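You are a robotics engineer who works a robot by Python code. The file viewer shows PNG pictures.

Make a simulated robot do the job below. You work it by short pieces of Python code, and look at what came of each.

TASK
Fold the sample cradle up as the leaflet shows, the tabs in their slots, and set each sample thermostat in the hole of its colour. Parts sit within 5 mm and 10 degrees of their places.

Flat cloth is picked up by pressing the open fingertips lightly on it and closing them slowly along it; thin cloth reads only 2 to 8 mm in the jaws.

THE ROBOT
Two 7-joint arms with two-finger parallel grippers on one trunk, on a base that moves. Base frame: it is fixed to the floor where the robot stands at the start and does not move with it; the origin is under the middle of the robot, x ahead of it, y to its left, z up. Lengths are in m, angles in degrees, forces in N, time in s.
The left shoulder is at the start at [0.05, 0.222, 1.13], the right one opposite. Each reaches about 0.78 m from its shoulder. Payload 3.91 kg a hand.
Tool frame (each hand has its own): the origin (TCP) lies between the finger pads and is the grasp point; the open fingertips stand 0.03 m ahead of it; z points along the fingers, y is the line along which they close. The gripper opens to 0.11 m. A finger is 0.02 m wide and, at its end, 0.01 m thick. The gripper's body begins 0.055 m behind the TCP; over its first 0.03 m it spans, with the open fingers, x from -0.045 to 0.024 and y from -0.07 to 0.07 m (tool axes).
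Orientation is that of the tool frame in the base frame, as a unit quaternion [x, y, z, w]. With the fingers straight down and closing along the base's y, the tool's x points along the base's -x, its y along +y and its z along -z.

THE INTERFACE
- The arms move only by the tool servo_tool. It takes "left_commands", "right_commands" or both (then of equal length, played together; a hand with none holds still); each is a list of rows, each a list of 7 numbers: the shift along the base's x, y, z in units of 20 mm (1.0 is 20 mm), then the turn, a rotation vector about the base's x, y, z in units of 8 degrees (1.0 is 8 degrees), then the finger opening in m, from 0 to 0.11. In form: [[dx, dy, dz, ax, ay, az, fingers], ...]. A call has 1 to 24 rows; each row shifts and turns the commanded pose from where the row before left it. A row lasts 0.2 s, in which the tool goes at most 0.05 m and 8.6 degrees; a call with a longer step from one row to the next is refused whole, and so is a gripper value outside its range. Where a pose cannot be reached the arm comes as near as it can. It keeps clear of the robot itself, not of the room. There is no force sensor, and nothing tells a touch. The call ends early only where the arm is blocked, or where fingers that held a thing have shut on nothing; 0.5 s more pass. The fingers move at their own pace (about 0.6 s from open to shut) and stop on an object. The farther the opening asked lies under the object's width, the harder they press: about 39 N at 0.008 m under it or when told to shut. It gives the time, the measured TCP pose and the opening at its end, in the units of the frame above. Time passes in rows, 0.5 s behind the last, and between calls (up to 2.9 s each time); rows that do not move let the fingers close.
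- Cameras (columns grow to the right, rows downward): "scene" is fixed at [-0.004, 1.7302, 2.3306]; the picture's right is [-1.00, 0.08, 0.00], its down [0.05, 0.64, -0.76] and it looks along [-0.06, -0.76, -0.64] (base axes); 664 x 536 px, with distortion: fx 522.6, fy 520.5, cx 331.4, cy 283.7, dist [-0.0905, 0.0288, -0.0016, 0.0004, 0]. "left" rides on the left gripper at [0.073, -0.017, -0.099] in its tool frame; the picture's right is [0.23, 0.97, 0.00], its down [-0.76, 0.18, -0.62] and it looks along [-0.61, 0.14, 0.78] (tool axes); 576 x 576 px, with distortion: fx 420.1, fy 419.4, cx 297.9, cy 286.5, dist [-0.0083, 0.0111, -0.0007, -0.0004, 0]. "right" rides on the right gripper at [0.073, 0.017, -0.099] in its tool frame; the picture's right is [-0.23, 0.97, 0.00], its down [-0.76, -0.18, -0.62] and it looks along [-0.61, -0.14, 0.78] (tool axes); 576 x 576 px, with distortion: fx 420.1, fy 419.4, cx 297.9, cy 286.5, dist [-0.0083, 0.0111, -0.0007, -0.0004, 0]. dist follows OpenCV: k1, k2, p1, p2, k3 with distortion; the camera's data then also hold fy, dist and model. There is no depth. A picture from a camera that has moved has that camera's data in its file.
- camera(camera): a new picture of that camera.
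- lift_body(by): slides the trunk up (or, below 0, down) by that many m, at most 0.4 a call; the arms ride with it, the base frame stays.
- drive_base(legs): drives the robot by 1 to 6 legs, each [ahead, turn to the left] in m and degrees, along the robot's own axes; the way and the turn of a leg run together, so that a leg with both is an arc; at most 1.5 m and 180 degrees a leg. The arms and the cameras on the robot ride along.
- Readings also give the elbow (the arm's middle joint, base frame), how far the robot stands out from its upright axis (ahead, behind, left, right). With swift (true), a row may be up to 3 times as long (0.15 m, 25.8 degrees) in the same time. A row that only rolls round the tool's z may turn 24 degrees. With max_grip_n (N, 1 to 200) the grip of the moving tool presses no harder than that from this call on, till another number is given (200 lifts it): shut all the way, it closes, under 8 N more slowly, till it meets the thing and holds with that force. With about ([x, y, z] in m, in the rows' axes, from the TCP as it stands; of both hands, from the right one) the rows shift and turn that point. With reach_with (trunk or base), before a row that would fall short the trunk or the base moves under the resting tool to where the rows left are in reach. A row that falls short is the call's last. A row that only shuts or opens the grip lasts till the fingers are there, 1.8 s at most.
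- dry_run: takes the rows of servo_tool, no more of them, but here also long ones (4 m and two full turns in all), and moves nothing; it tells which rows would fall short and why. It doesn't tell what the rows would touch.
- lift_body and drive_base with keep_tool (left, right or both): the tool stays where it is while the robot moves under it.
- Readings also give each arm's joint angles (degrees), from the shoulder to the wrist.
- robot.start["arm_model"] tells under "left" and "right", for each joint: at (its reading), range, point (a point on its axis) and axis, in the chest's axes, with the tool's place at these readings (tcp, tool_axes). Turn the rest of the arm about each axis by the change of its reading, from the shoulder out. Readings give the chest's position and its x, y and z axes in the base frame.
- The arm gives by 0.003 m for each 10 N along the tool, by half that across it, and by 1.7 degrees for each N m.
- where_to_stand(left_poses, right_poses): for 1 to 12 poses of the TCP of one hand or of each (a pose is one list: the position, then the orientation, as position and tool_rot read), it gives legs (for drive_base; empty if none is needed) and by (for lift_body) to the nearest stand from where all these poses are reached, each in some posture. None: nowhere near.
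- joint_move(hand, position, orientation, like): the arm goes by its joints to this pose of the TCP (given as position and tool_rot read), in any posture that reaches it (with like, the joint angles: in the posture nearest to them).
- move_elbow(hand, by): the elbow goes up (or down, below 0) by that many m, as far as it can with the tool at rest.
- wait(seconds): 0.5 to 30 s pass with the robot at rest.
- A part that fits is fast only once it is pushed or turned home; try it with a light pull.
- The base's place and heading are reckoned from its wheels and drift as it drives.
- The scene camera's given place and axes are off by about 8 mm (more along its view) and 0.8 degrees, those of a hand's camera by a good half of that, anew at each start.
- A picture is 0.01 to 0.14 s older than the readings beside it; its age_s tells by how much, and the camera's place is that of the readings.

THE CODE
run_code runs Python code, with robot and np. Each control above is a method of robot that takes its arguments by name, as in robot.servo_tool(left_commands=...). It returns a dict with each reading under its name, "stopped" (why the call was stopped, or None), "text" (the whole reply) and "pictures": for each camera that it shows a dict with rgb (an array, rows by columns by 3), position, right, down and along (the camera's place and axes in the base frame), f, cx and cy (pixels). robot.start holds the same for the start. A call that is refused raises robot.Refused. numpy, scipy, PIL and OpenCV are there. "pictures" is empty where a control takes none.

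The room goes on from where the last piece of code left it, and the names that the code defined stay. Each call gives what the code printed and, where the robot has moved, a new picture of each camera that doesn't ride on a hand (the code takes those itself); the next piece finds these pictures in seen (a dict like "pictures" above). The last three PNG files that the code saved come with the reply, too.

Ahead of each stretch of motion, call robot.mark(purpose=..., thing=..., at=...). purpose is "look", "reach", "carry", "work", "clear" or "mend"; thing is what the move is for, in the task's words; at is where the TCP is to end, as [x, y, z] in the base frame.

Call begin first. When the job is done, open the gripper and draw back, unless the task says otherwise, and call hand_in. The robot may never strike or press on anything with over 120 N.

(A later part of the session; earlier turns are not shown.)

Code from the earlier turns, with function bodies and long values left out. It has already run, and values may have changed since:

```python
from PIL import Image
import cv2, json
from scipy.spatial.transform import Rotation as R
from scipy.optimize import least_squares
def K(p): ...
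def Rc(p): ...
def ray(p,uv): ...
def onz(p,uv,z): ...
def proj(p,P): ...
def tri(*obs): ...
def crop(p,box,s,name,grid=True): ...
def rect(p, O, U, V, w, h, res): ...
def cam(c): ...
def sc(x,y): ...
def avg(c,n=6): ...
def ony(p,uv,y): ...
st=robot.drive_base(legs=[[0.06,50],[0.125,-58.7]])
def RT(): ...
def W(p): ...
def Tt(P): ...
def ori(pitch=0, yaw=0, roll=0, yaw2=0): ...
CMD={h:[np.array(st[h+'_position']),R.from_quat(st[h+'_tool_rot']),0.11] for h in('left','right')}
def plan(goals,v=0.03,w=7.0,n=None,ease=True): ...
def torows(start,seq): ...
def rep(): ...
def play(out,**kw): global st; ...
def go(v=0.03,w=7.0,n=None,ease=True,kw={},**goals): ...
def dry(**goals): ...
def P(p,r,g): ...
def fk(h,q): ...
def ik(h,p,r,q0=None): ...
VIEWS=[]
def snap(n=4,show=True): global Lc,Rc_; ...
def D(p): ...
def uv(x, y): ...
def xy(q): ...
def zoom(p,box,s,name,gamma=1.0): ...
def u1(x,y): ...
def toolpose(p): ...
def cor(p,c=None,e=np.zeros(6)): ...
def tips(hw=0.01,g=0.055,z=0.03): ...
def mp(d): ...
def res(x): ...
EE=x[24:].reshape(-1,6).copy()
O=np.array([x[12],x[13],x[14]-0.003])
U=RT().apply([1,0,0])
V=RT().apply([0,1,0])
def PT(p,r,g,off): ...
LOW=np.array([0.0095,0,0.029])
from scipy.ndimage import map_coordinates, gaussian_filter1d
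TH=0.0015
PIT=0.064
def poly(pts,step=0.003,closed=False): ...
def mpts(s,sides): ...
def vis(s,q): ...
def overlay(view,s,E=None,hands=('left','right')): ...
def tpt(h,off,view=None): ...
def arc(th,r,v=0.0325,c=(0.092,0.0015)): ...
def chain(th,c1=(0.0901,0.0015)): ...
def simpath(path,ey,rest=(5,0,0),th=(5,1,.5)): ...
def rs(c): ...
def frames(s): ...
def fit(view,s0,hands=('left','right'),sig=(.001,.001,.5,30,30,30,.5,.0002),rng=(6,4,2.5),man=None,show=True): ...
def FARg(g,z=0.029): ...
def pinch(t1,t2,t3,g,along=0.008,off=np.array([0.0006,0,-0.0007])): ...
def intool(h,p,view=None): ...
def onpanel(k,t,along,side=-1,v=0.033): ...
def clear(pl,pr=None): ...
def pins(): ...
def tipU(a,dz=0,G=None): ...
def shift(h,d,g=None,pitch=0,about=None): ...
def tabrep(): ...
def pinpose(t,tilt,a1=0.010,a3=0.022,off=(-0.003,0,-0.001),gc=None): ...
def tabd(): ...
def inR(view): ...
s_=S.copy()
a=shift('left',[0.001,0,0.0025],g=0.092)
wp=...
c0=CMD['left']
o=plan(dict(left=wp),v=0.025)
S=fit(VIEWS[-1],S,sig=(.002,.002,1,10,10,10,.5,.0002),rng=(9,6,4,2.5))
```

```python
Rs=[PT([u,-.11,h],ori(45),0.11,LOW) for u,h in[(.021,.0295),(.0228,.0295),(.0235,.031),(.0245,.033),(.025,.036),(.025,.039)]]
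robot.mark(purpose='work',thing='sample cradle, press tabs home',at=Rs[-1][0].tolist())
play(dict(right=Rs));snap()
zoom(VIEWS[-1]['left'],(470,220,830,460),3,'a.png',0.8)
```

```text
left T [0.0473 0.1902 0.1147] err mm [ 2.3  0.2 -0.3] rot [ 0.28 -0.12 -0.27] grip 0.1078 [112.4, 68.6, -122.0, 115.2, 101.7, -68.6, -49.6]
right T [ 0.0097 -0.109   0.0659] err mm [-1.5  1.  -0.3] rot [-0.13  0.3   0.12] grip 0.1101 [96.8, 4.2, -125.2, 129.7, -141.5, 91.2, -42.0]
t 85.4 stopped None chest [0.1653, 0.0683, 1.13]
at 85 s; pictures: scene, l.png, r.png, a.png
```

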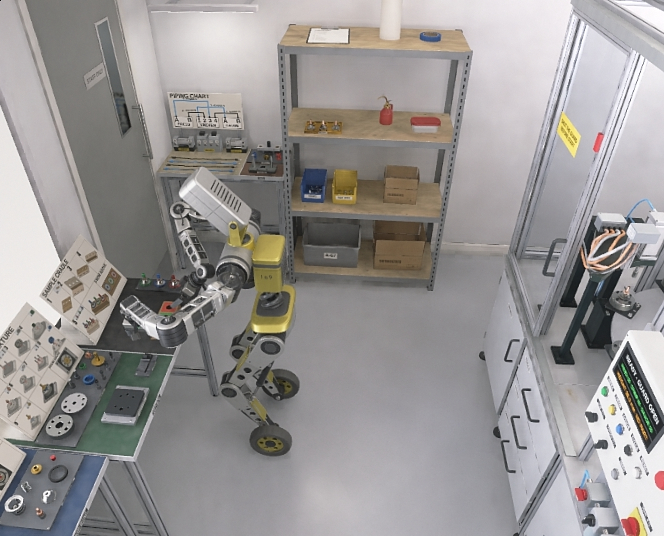

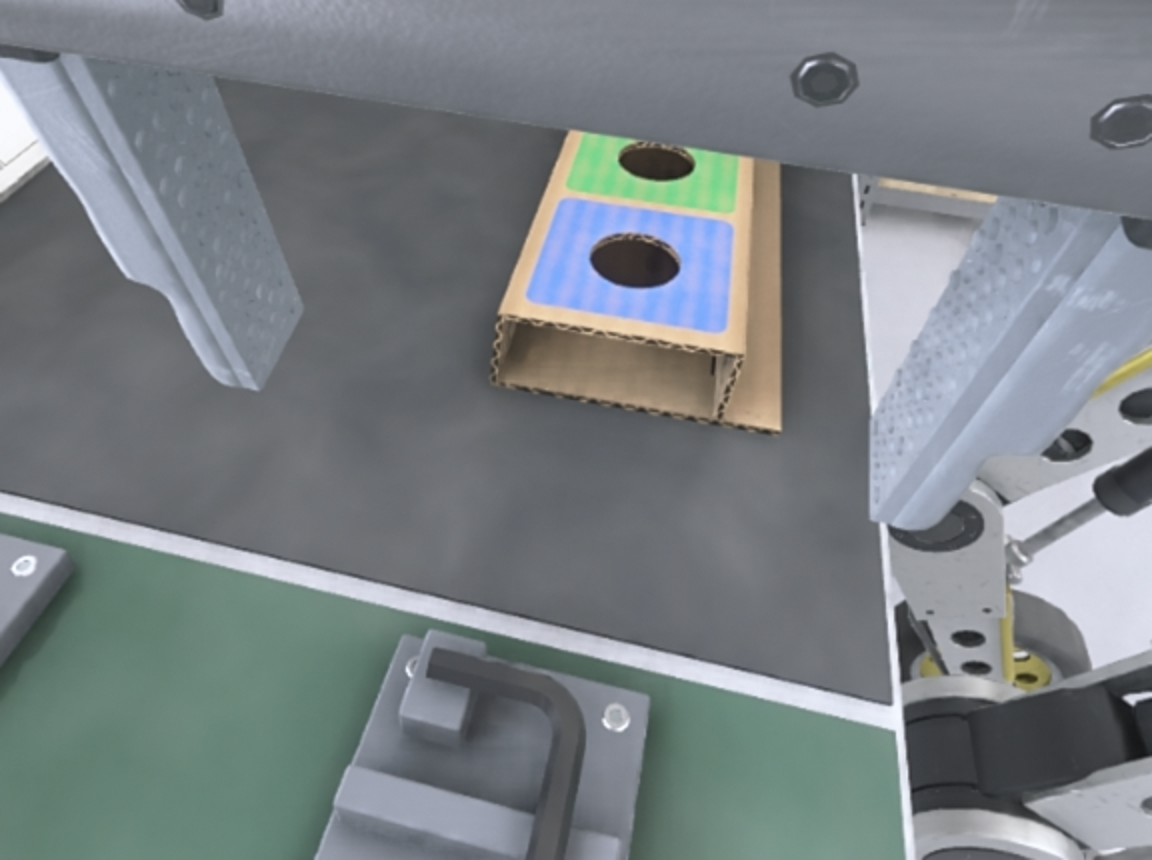

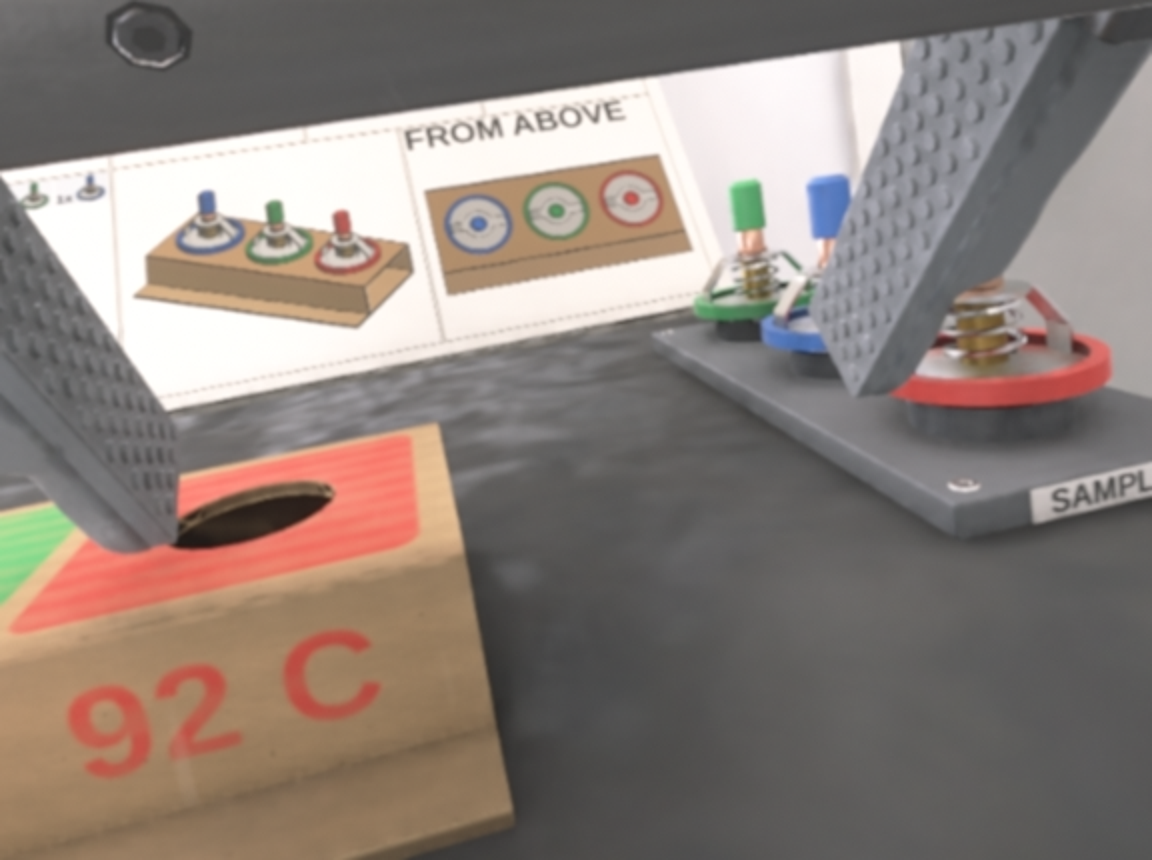

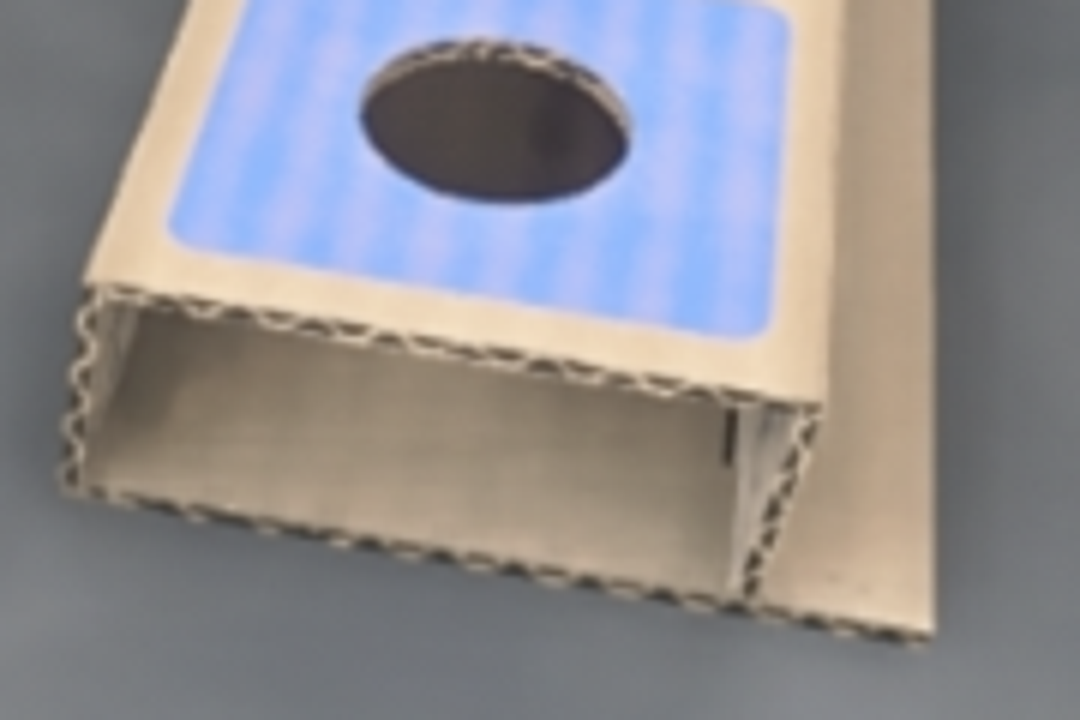

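```python
s_=S.copy();s_[0]+=0.0035;s_[5]=95
S=fit(VIEWS[-1],s_,sig=(.002,.002,1,10,10,10,.3,.0002),rng=(4,2.5),show=False,man=[('left',3,(.028,.1,-1),(725,418.5)),('left',0,(0,.1,1),(781.7,430))]);tabrep()
q=cor(VIEWS[-1]['left'],e=VIEWS[-1]['E'][0]);F=frames(S)
def onend(px):
    o,d=ray(q,uv(*px));o=Tt(o);d=RT().inv().apply(d);t=(0.1-(o-F[0][0])@F[0][2])/(d@F[0][2]);X=o+t*d-F[0][0];return np.round([X@F[0][1]*1000,(X@F[0][3]+TH)*1000],1)
print([onend(p) for p in((498,315.3),(490,383.3),(745.3,354.3),(725,419.3),(781.7,430))])
# thermostat knob tops
r0=cor(VIEWS[0]['right'],e=EE[1]);r1=cor(VIEWS[1]['right'],e=EE[3]);r2=cor(VIEWS[-2]['right'],e=VIEWS[-2]['E'][1])
for n,obs in dict(green=[(r0,u1(236.5,244)),(r1,uv(748,408)),(r2,uv(735,167))],blue=[(r0,u1(248,298)),(r1,uv(826,464)),(r2,uv(814,157))],red=[(r0,u1(262,362)),(r1,uv(949,554))]).items():
    X,e_=tri(*obs);print(n,Tt(X),e_)
zoom(VIEWS[1]['right'],(680,380,1100,820),3,'a.png',0.8);zoom(VIEWS[-1]['right'],(660,160,1152,460),3,'b.png',0.7)
zoom(VIEWS[15]['left'],(0,620,300,860),4,'c.png')
```

```text
base du,dv mm [-5.8  2.9] yaw 1.47 creases [95.7 84.1 95.7] tilt 0.04 dz -0.1 n [[87, 7, 79, 15], [15, 1, 52, 12]] rms 0.35
c2 [0.0831 0.0052 0.0313] c3 [0.0112 0.0034 0.0316] edge [0.0139 0.0034 0.0037] tab [0.0142 0.0034 0.0007]
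left TCP [0.0464 0.19   0.1148] -cmd mm [ 1.4  0.  -0.2] rot [ 0.29 -0.25 -0.09]
right TCP [ 0.0104 -0.1099  0.0657] -cmd mm [-0.8  0.1 -0.5] rot [-0.04  0.07  0.11]
tab in base frame u 0.0200 (slot .0203)  above base top -0.0022
[array([89.8, 31.8]), array([92.7,  1.6]), array([16.4, 32.7]), array([17.5,  4.2]), array([0.1, 3.9])]
green [ 0.2201 -0.2297  0.0695] [[0.0, -0.1], [-0.1, 0.3], [0.1, -0.2]]
blue [ 0.1485 -0.2291  0.0699] [[0.2, 0.2], [-0.2, -0.4], [-0.2, 0.2]]
red [ 0.08   -0.2294  0.0696] [[-0.2, -0.2], [0.5, 0.2]]
at 85 s; pictures: a.png, b.png, c.png
```

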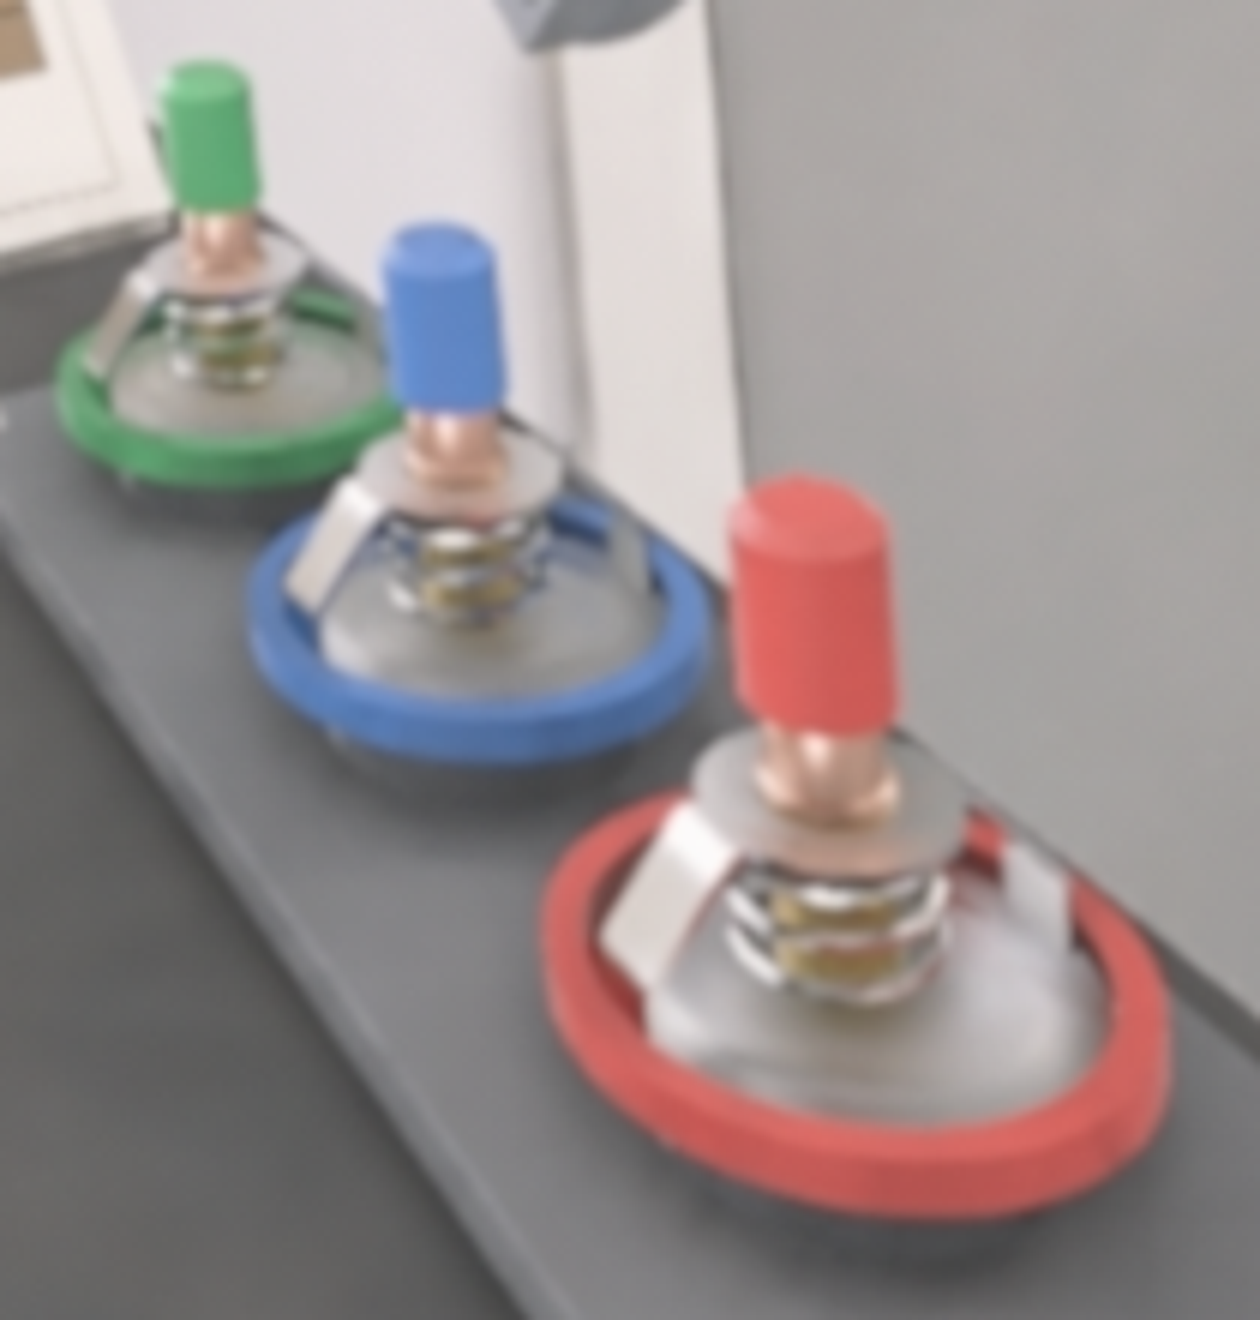

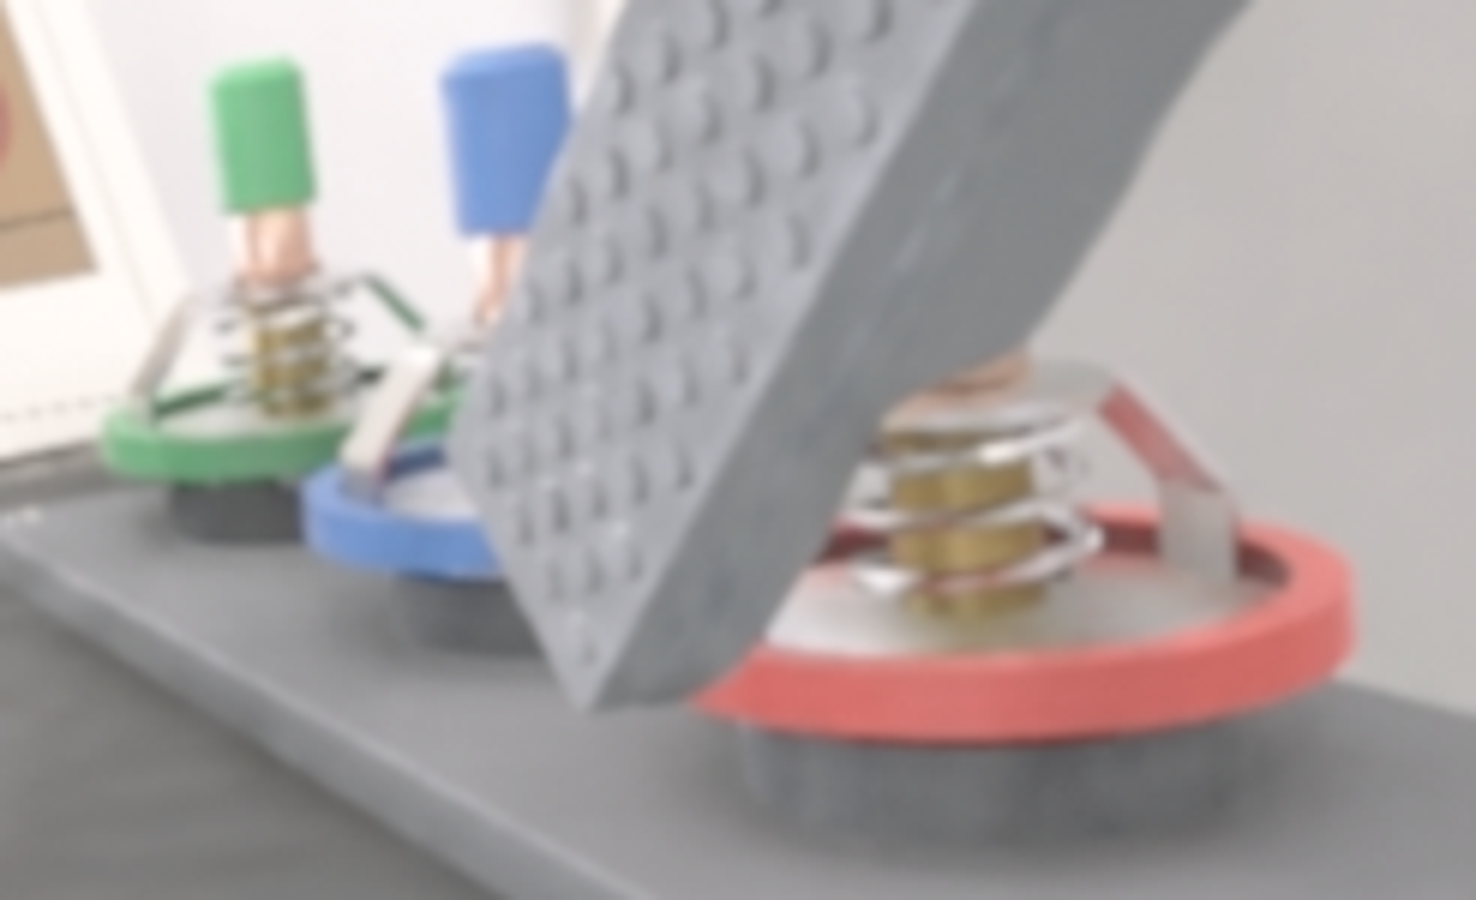

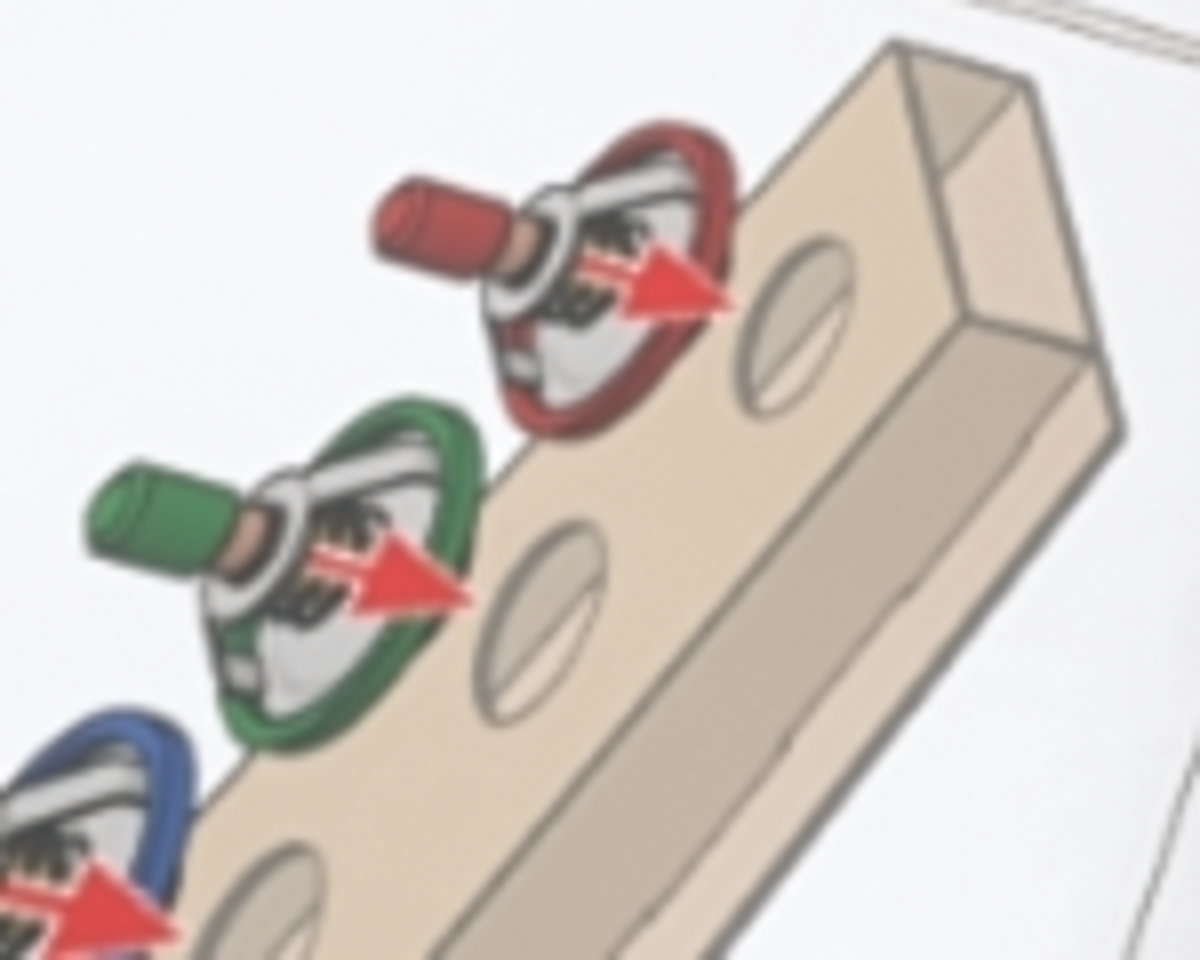

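```python
TH0=dict(red=np.array([0.0795,-0.2294]),blue=np.array([0.1493,-0.2293]),green=np.array([0.2195,-0.2295]))
wp=[P([0.045,-0.145,0.115],ori(30),0.09),P([*TH0['blue'],0.122],ori(0),0.055)]
dry(right=wp+[P([*TH0['blue'],0.077],ori(0),0.05),P([0.046,0.068,0.125],ori(0),0.05),P([0.046,0.068,0.09],ori(0),0.05),P([*TH0['green'],0.12],ori(0),0.05),P([*TH0['green'],0.077],ori(0),0.05)])
robot.mark(purpose='reach',thing='blue sample thermostat',at=W([*TH0['blue'],0.077]).tolist())
go(right=wp,v=0.025);snap();
```

```text
every row is in reach
left T [0.0473 0.1902 0.1148] err mm [ 2.3  0.2 -0.2] rot [ 0.28 -0.12 -0.27] grip 0.1078 [112.4, 68.6, -122.0, 115.2, 101.7, -68.6, -49.6]
right T [ 0.1483 -0.2285  0.1233] err mm [-1.   0.8  1.3] rot [-0.03  0.34  0.14] grip 0.063 [104.4, 31.8, -113.5, 91.2, -77.4, 74.6, -124.4]
t 87.9 stopped None chest [0.1653, 0.0684, 1.13]
at 88 s; pictures: scene, l.png, r.png
```

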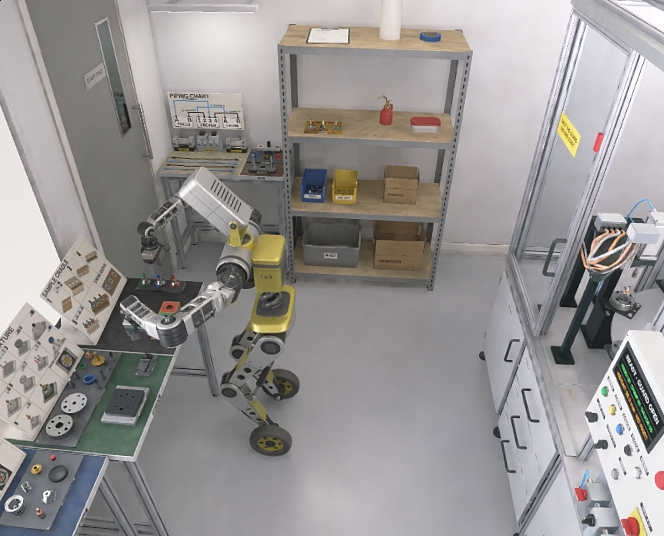

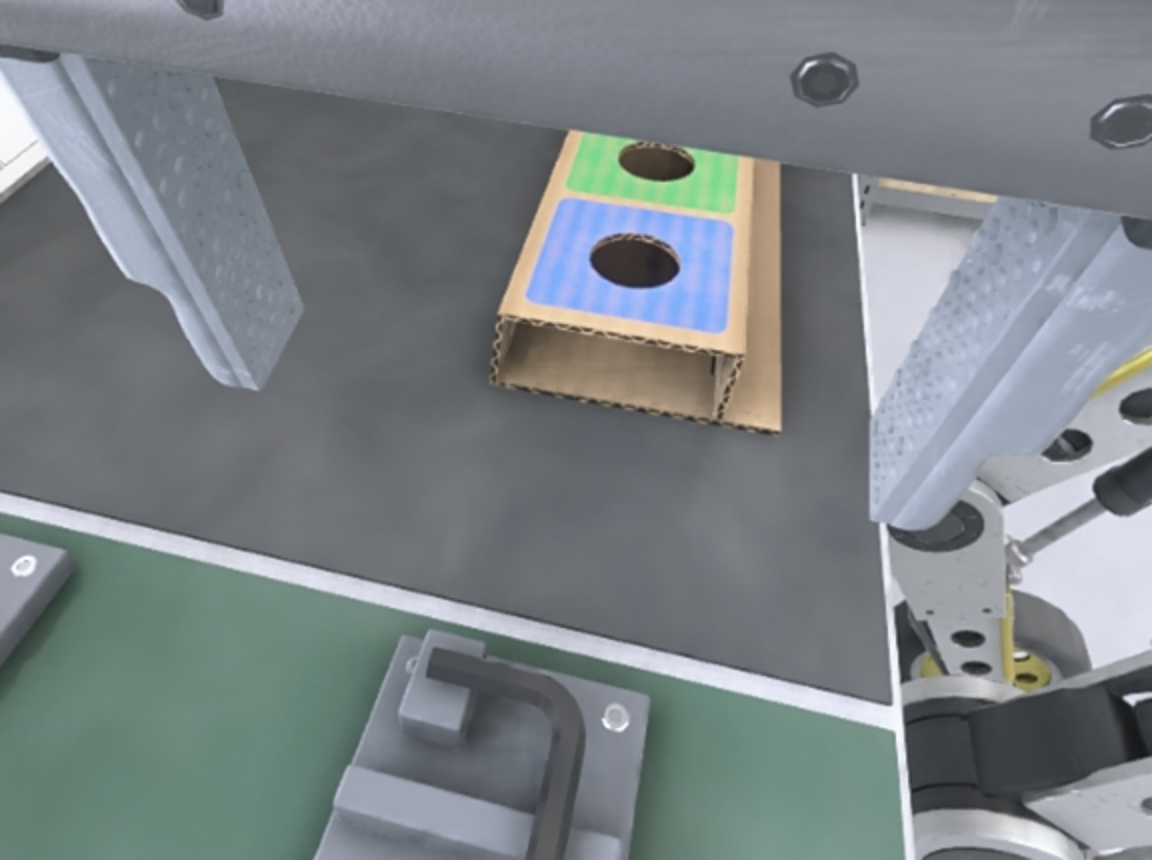

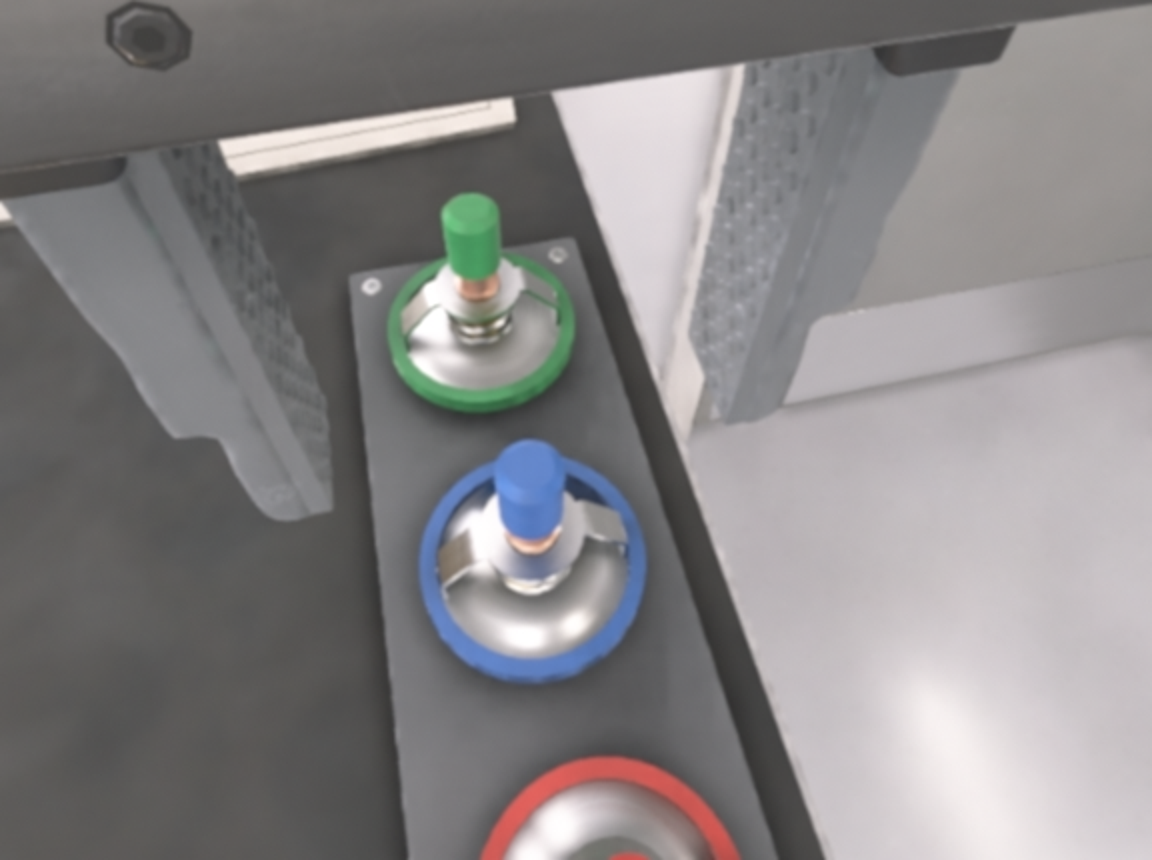

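```python
r3=cor(VIEWS[-1]['right']);print(Tt(r3['T'][0]))
for n,obs in dict(green=[(r0,u1(236.5,244)),(r1,uv(748,408)),(r2,uv(735,167)),(r3,uv(470,214))],blue=[(r0,u1(248,298)),(r1,uv(826,464)),(r2,uv(814,157)),(r3,uv(529,468))]).items():
    X,e_=tri(*obs);print(n,Tt(X),e_,Tt(onz(r3,obs[-1][1],O[2]+0.07)))
a=rect(r3,W([0.26,-0.185,0.023]),-V,-U,0.09,0.22,0.00025);b=rect(r1,W([0.26,-0.185,0.023]),-V,-U,0.09,0.22,0.00025);c=rect(r0,W([0.26,-0.185,0.023]),-V,-U,0.09,0.22,0.00025)
ims=[]
for im in(a,b,c):
    im=im.copy()
    for p in TH0.values():
        cxy=(int((-0.185-p[1])/.00025),int((0.26-p[0])/.00025));cv2.circle(im,cxy,int(.028/.00025),(255,255,0),1);cv2.line(im,(0,cxy[1]),(360,cxy[1]),(255,255,0),1)
    ims.append(im)
Image.fromarray(np.hstack(ims)).save('a.png')
rr=cor(VIEWS[-2]['right'],e=VIEWS[-2]['E'][1]);c=np.r_[TH0['red'],0];d=Tt(rr['position'])-c;d[2]=0;d/=np.linalg.norm(d)
for r_,h in((.028,.024),(.028,.022),(.028,.018),(.028,.016),(.02,.008)): print(r_,h,(xy(proj(rr,W(c+d*r_+[0,0,h])))[0]-[660,160])*3)
```

```text
[ 0.1479 -0.2282  0.1242]
green [ 0.22   -0.2295  0.0696] [[0.2, -0.2], [0.0, 0.3], [0.2, -0.2], [-0.8, -0.0]] [ 0.2197 -0.2291  0.07  ]
blue [ 0.1498 -0.2295  0.0696] [[0.1, 1.1], [0.3, -0.0], [0.2, -0.3], [-1.1, -2.7]] [ 0.1508 -0.2292  0.07  ]
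0.028 0.024 [991.2647 684.937 ]
0.028 0.022 [993.8647 711.4549]
0.028 0.018 [999.0445 764.2818]
0.028 0.016 [1001.6245  790.5913]
0.02 0.008 [1008.1611  857.2323]
at 88 s; pictures: a.png
```

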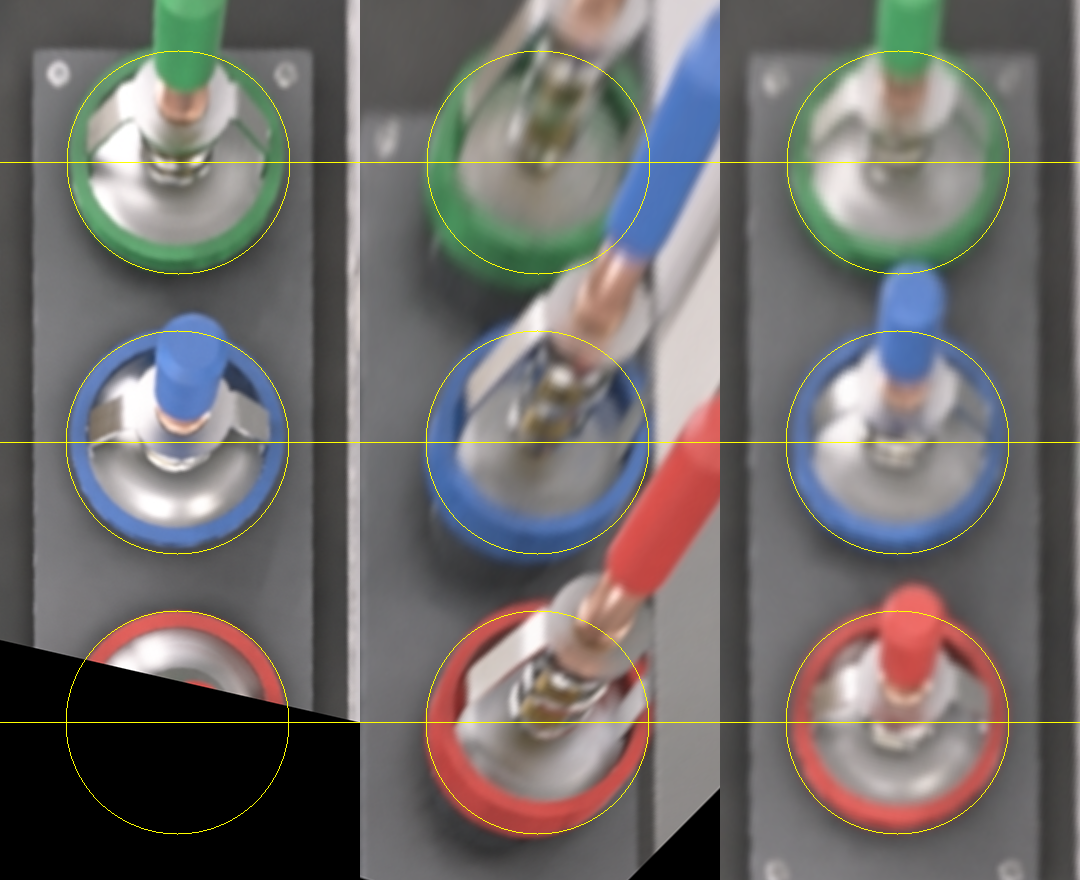

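```python
def hole(c):
    o,d,v_,n=frames(S)[2];return o+.036*d+dict(blue=PIT,green=0,red=-PIT)[c]*v_-TH*n
def pick(c,xy_,via=()):
    o=plan(dict(right=[P([*xy_,0.10],ori(0),0.04),P([*xy_,0.077],ori(0),0.034)]),v=0.015);o['right'].append(P([*xy_,0.077],ori(0),0.034));o['right'].append(P([*xy_,0.077],ori(0),0.0))
    robot.mark(purpose='reach',thing=c+' sample thermostat',at=W([*xy_,0.077]).tolist())
    play(o,max_grip_n=25)
    if not 0.008<st['right_grip_width']<0.018: print('bad grip');return False
    H=hole(c);r_=ori(0,S[2])
    wp=[P([*xy_,0.105],ori(0),0),P([xy_[0]-0.002,xy_[1]+0.015,0.125],ori(0),0)]+[P(p,ori(0),0) for p in via]+[P([H[0]+0.004,H[1]-0.015,0.128],r_,0),P([H[0],H[1],0.118],r_,0)]
    print('clear',clear(CMD['left'],wp[-1]))
    robot.mark(purpose='carry',thing=c+' sample thermostat',at=W([H[0],H[1],0.091]).tolist())
    go(right=wp,v=0.022);return True
pick('blue',[0.1515,-0.230]);snap();
```

```text
left T [0.0474 0.1901 0.1147] err mm [ 2.4  0.1 -0.3] rot [ 0.28 -0.12 -0.27] grip 0.1078 [112.4, 68.6, -122.0, 115.2, 101.7, -68.6, -49.6]
right T [ 0.1507 -0.2314  0.0769] err mm [-0.8 -1.4 -0.1] rot [-0.23 -0.02  0.02] grip 0.0127 [99.2, 30.9, -115.2, 89.5, -81.5, 69.9, -124.1]
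t 90.5 stopped None chest [0.1653, 0.0683, 1.13]
clear 0.018
STOPPED time: 92.6
left_position: [0.5851, 0.2851, 0.9149]
left_tool_rot: [0.757, 0.645, -0.077, 0.067]
left_grip_width: 0.1078
left_joint angles: [112.3, 68.6, -122.1, 115.2, 101.6, -68.5, -49.6]
left_elbow: [0.4027, 0.5335, 1.1691]
right_position: [0.5998, -0.0088, 0.9282]
right_tool_rot: [0.072, 0.997, -0.003, 0.0]
right_grip_width: 0.0
right_joint angles: [104.0, 13.3, -110.4, 89.9, -75.8, 73.7, -107.9]
right_elbow: [0.459, -0.2519, 1.1947]
right joints allow a turn about the tool's z of: [300.0, -60.0]
trunk travel left (down, up): [-0.372, 0.11]
robot x, y, heading: [0.1618, 0.0671, -8.2]
stands out: [0.486, 0.293, 0.563, 0.337]
chest position: [0.1654, 0.0687, 1.1305]
chest axes: [[0.9901, -0.1404, 0.0], [0.1404, 0.9901, -0.0005], [0.0001, 0.0005, 1.0]]
stopped in row 9 (right hand): the held thing left the tool; the commanded pose is now the measured one
left T [0.0474 0.1905 0.1146] err mm [ 2.4  0.5 -0.4] rot [ 0.28 -0.12 -0.27] grip 0.1078 [112.3, 68.6, -122.1, 115.2, 101.6, -68.5, -49.6]
right T [ 0.1072 -0.0976  0.1279] err mm [  61.6 -165.9    9.9] rot [-0.34 -0.03 -0.87] grip 0.0 [104.0, 13.3, -110.4, 89.9, -75.8, 73.7, -107.9]
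t 92.6 stopped stopped in row 9 (right hand): the held thing left the tool; the commanded pose is now the measured one chest [0.1654, 0.0687, 1.1305]
at 93 s; pictures: scene, l.png, r.png
```

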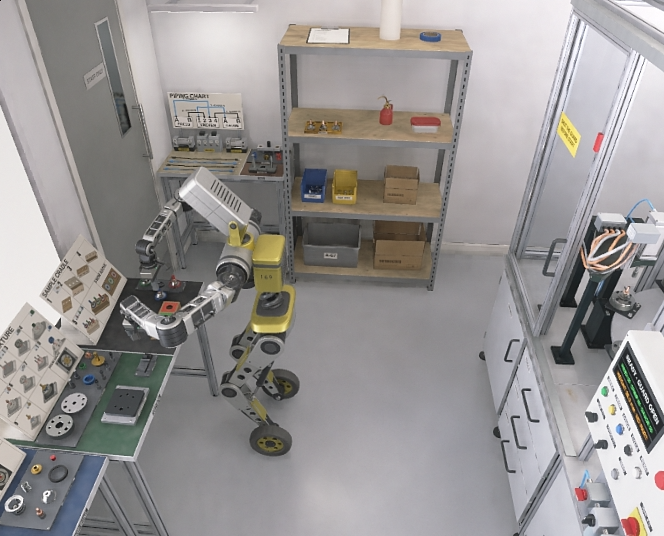

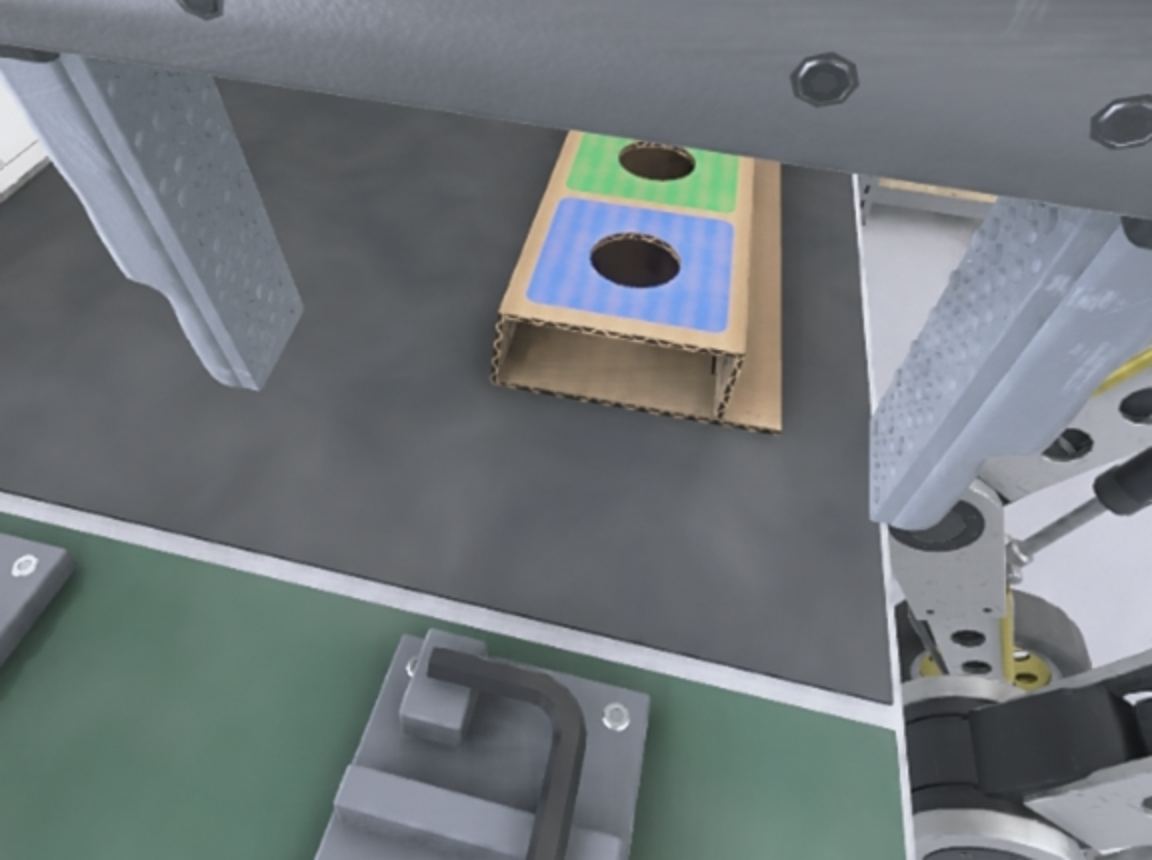

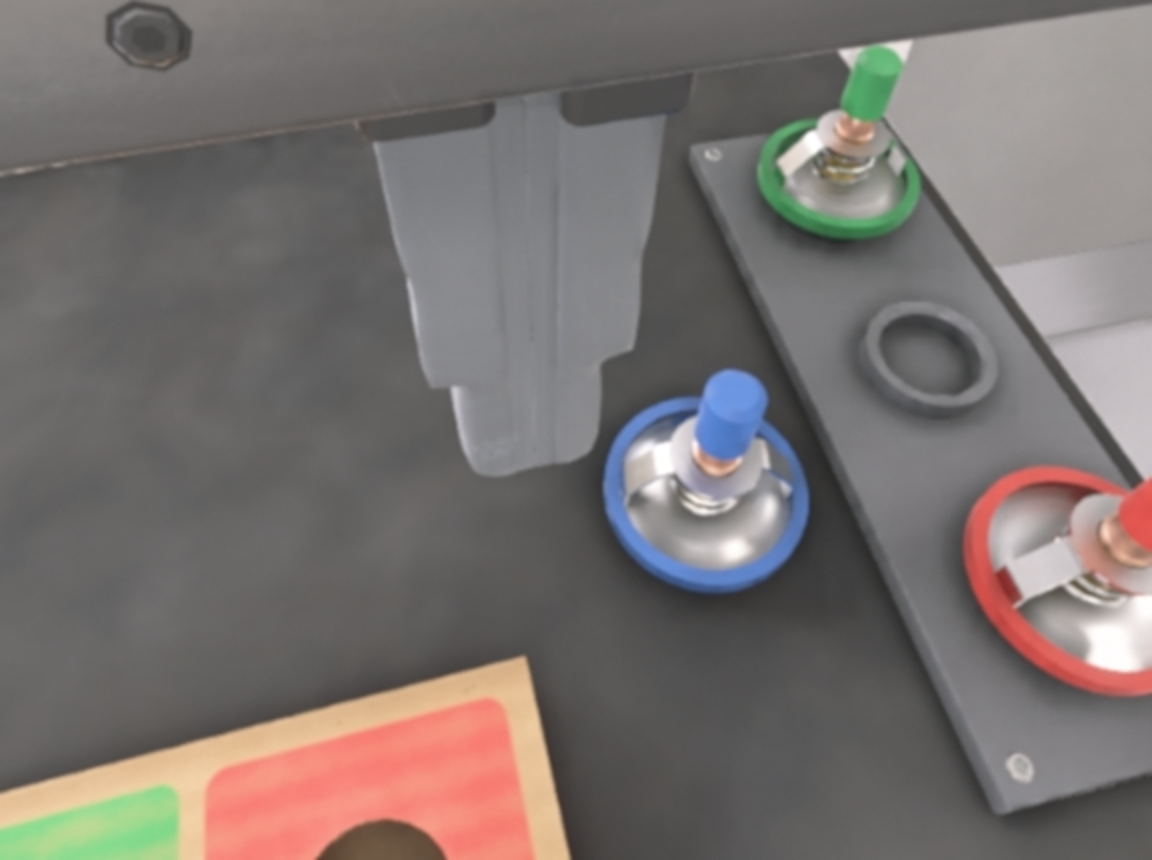

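```python
def resync():
    for h in('left','right'): CMD[h]=[np.array(st[h+'_position']),R.from_quat(st[h+'_tool_rot']),CMD[h][2]]
CMD['right']=[np.array(st['right_position']),R.from_quat(st['right_tool_rot']),0.0]
def cmask(p,c):
    im=p['rgb'].astype(float);r,g,b=im[...,0],im[...,1],im[...,2]
    return dict(blue=b-r,green=g-r,red=r-g)[c]
def circfit(q,c,c0,r_,rr=6,fixh=None):
    # outer silhouette of a short coloured cylinder: top circle centre c0, radius r_, height 5.5 mm
    x=np.array(c0,float);a=np.linspace(0,2*np.pi,72,endpoint=False);dirs=np.c_[np.cos(a),np.sin(a),0*a];M=cmask(q,c)
    near=(dirs@(Tt(q['position'])-x))>r_;off=dirs*r_-np.outer(near,[0,0,0.005])
    for rr in(14,8,4,3):
        p=proj(q,W(x+off));t=np.roll(p,-1,0)-np.roll(p,1,0);n=p-p.mean(0);n/=np.linalg.norm(n,axis=1)[:,None]
        ts=np.arange(-rr,rr+.01,.25);XY=p[:,None]+ts[None,:,None]*n[:,None];g=-gaussian_filter1d(map_coordinates(M,[XY[...,1],XY[...,0]],order=1),2,axis=1,order=1);j=g.argmax(1);ok=(g.max(1)>2)&(j>0)&(j<len(ts)-1);tg=p+ts[j][:,None]*n
        so=least_squares(lambda y:np.r_[((proj(q,W(y+off))-tg)*n).sum(1)[ok],(y[2]-c0[2])/(1e-5 if fixh else .02)],x,loss='soft_l1',f_scale=.5,x_scale=.001);x=so.x
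    return x,int(ok.sum()),round(float(np.median(abs(so.fun))),2)
print(circfit(r3,'blue',[.15,-.229,.025],.027),circfit(r3,'green',[.22,-.229,.025],.027))
r4=cor(VIEWS[-1]['right']);print(Tt(r4['T'][0]))
c0=Tt(onz(r4,uv(706,488),O[2]+0.016));print(c0);print(circfit(r4,'blue',c0,.027),circfit(r4,'green',[.22,-.229,.025],.027))
for h in(.056,.059,.062): print(Tt(onz(r4,uv(736,395),O[2]+h)))
zoom(VIEWS[-1]['right'],(580,280,1020,620),3,'a.png',0.8)
Image.fromarray(rect(r4,W([c0[0]+.04,c0[1]+.04,0.02]),-V,-U,0.08,0.08,0.0001)).save('b.png')
```

```text
(array([ 0.1517, -0.2293,  0.0218]), 67, 0.06) (array([ 0.2224, -0.2292,  0.0221]), 65, 0.18)
[ 0.1071 -0.0979  0.1275]
[ 0.123  -0.1482  0.016 ]
(array([ 0.1249, -0.149 ,  0.0146]), 65, 0.24) (array([ 0.2223, -0.229 ,  0.023 ]), 57, 0.22)
[ 0.1267 -0.1506  0.056 ]
[ 0.1251 -0.1494  0.059 ]
[ 0.1235 -0.1483  0.062 ]
at 93 s; pictures: a.png, b.png
```

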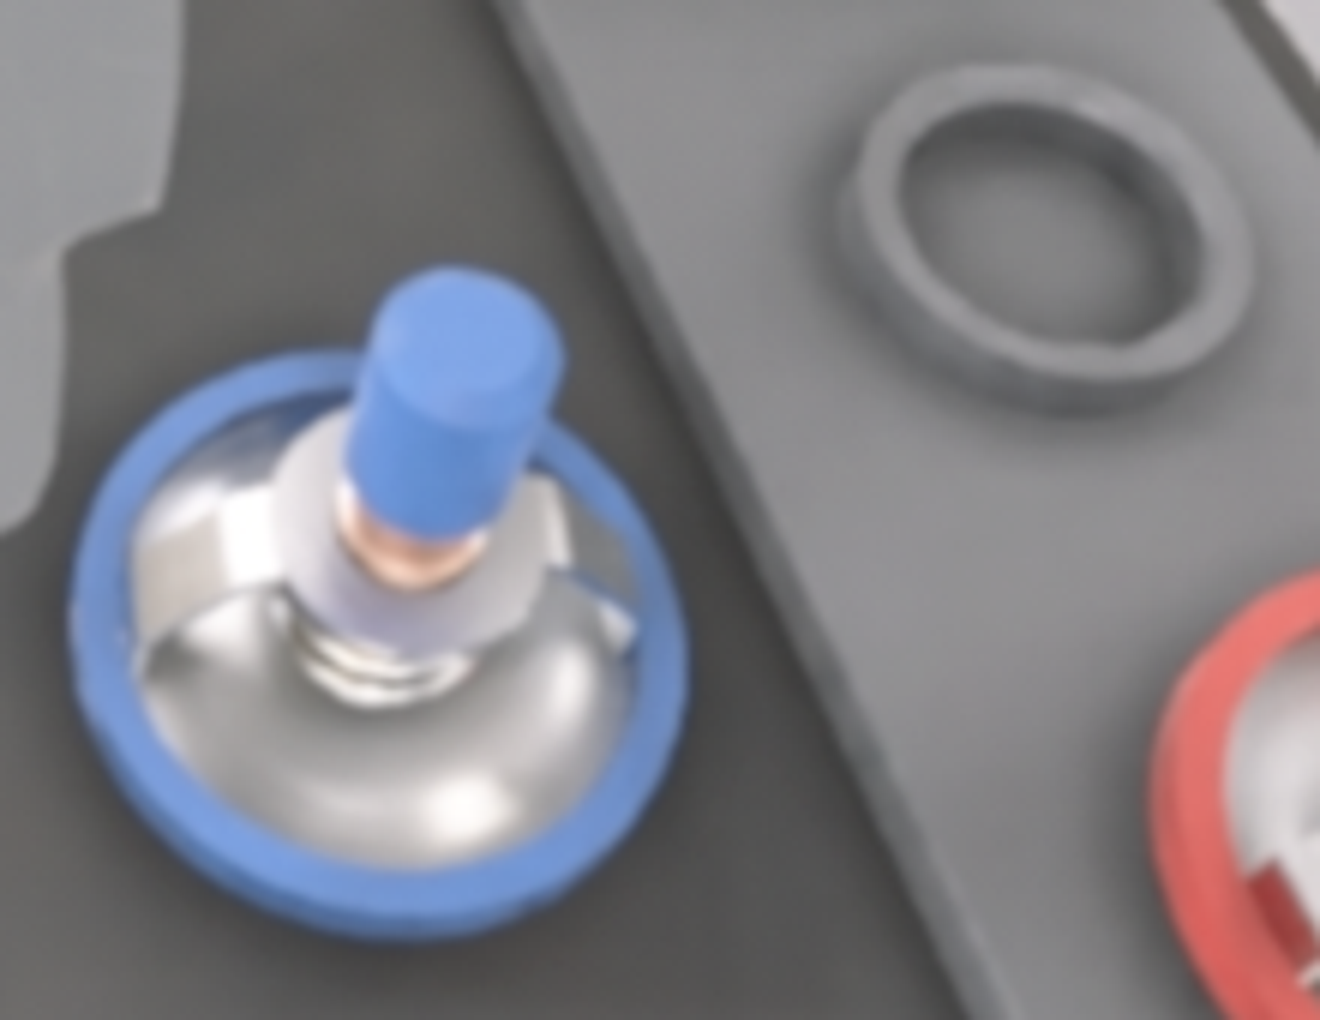

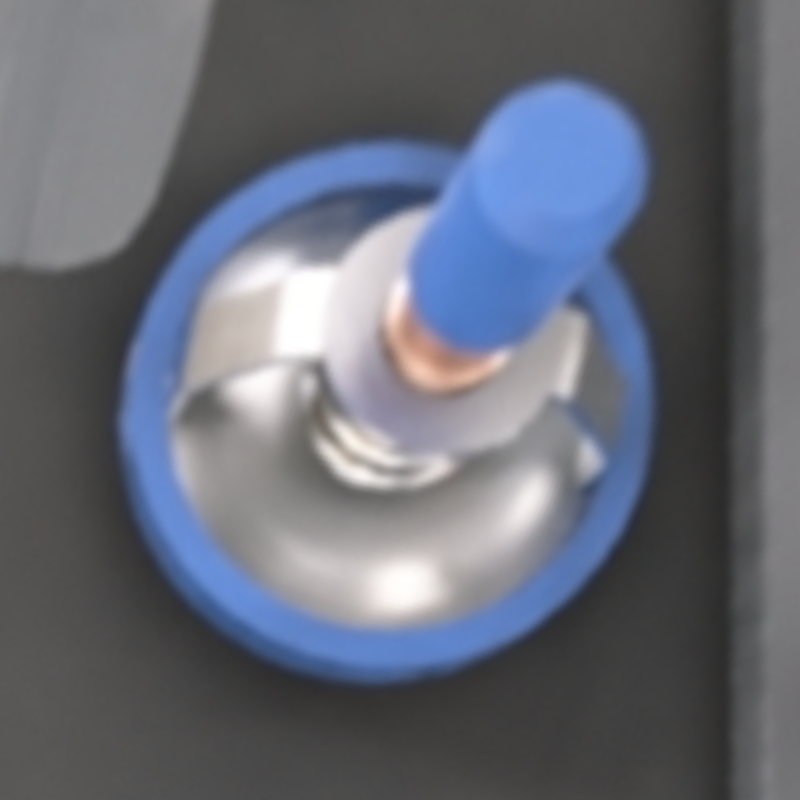

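```python
import inspect
print(S, TH0)
snap()
```

```text
[-0.0058  0.0029  1.4671 95.6681 84.1086 95.7452  0.0363 -0.0001] {'red': array([ 0.0795, -0.2294]), 'blue': array([ 0.1493, -0.2293]), 'green': array([ 0.2195, -0.2295])}
at 93 s; pictures: l.png, r.png
```

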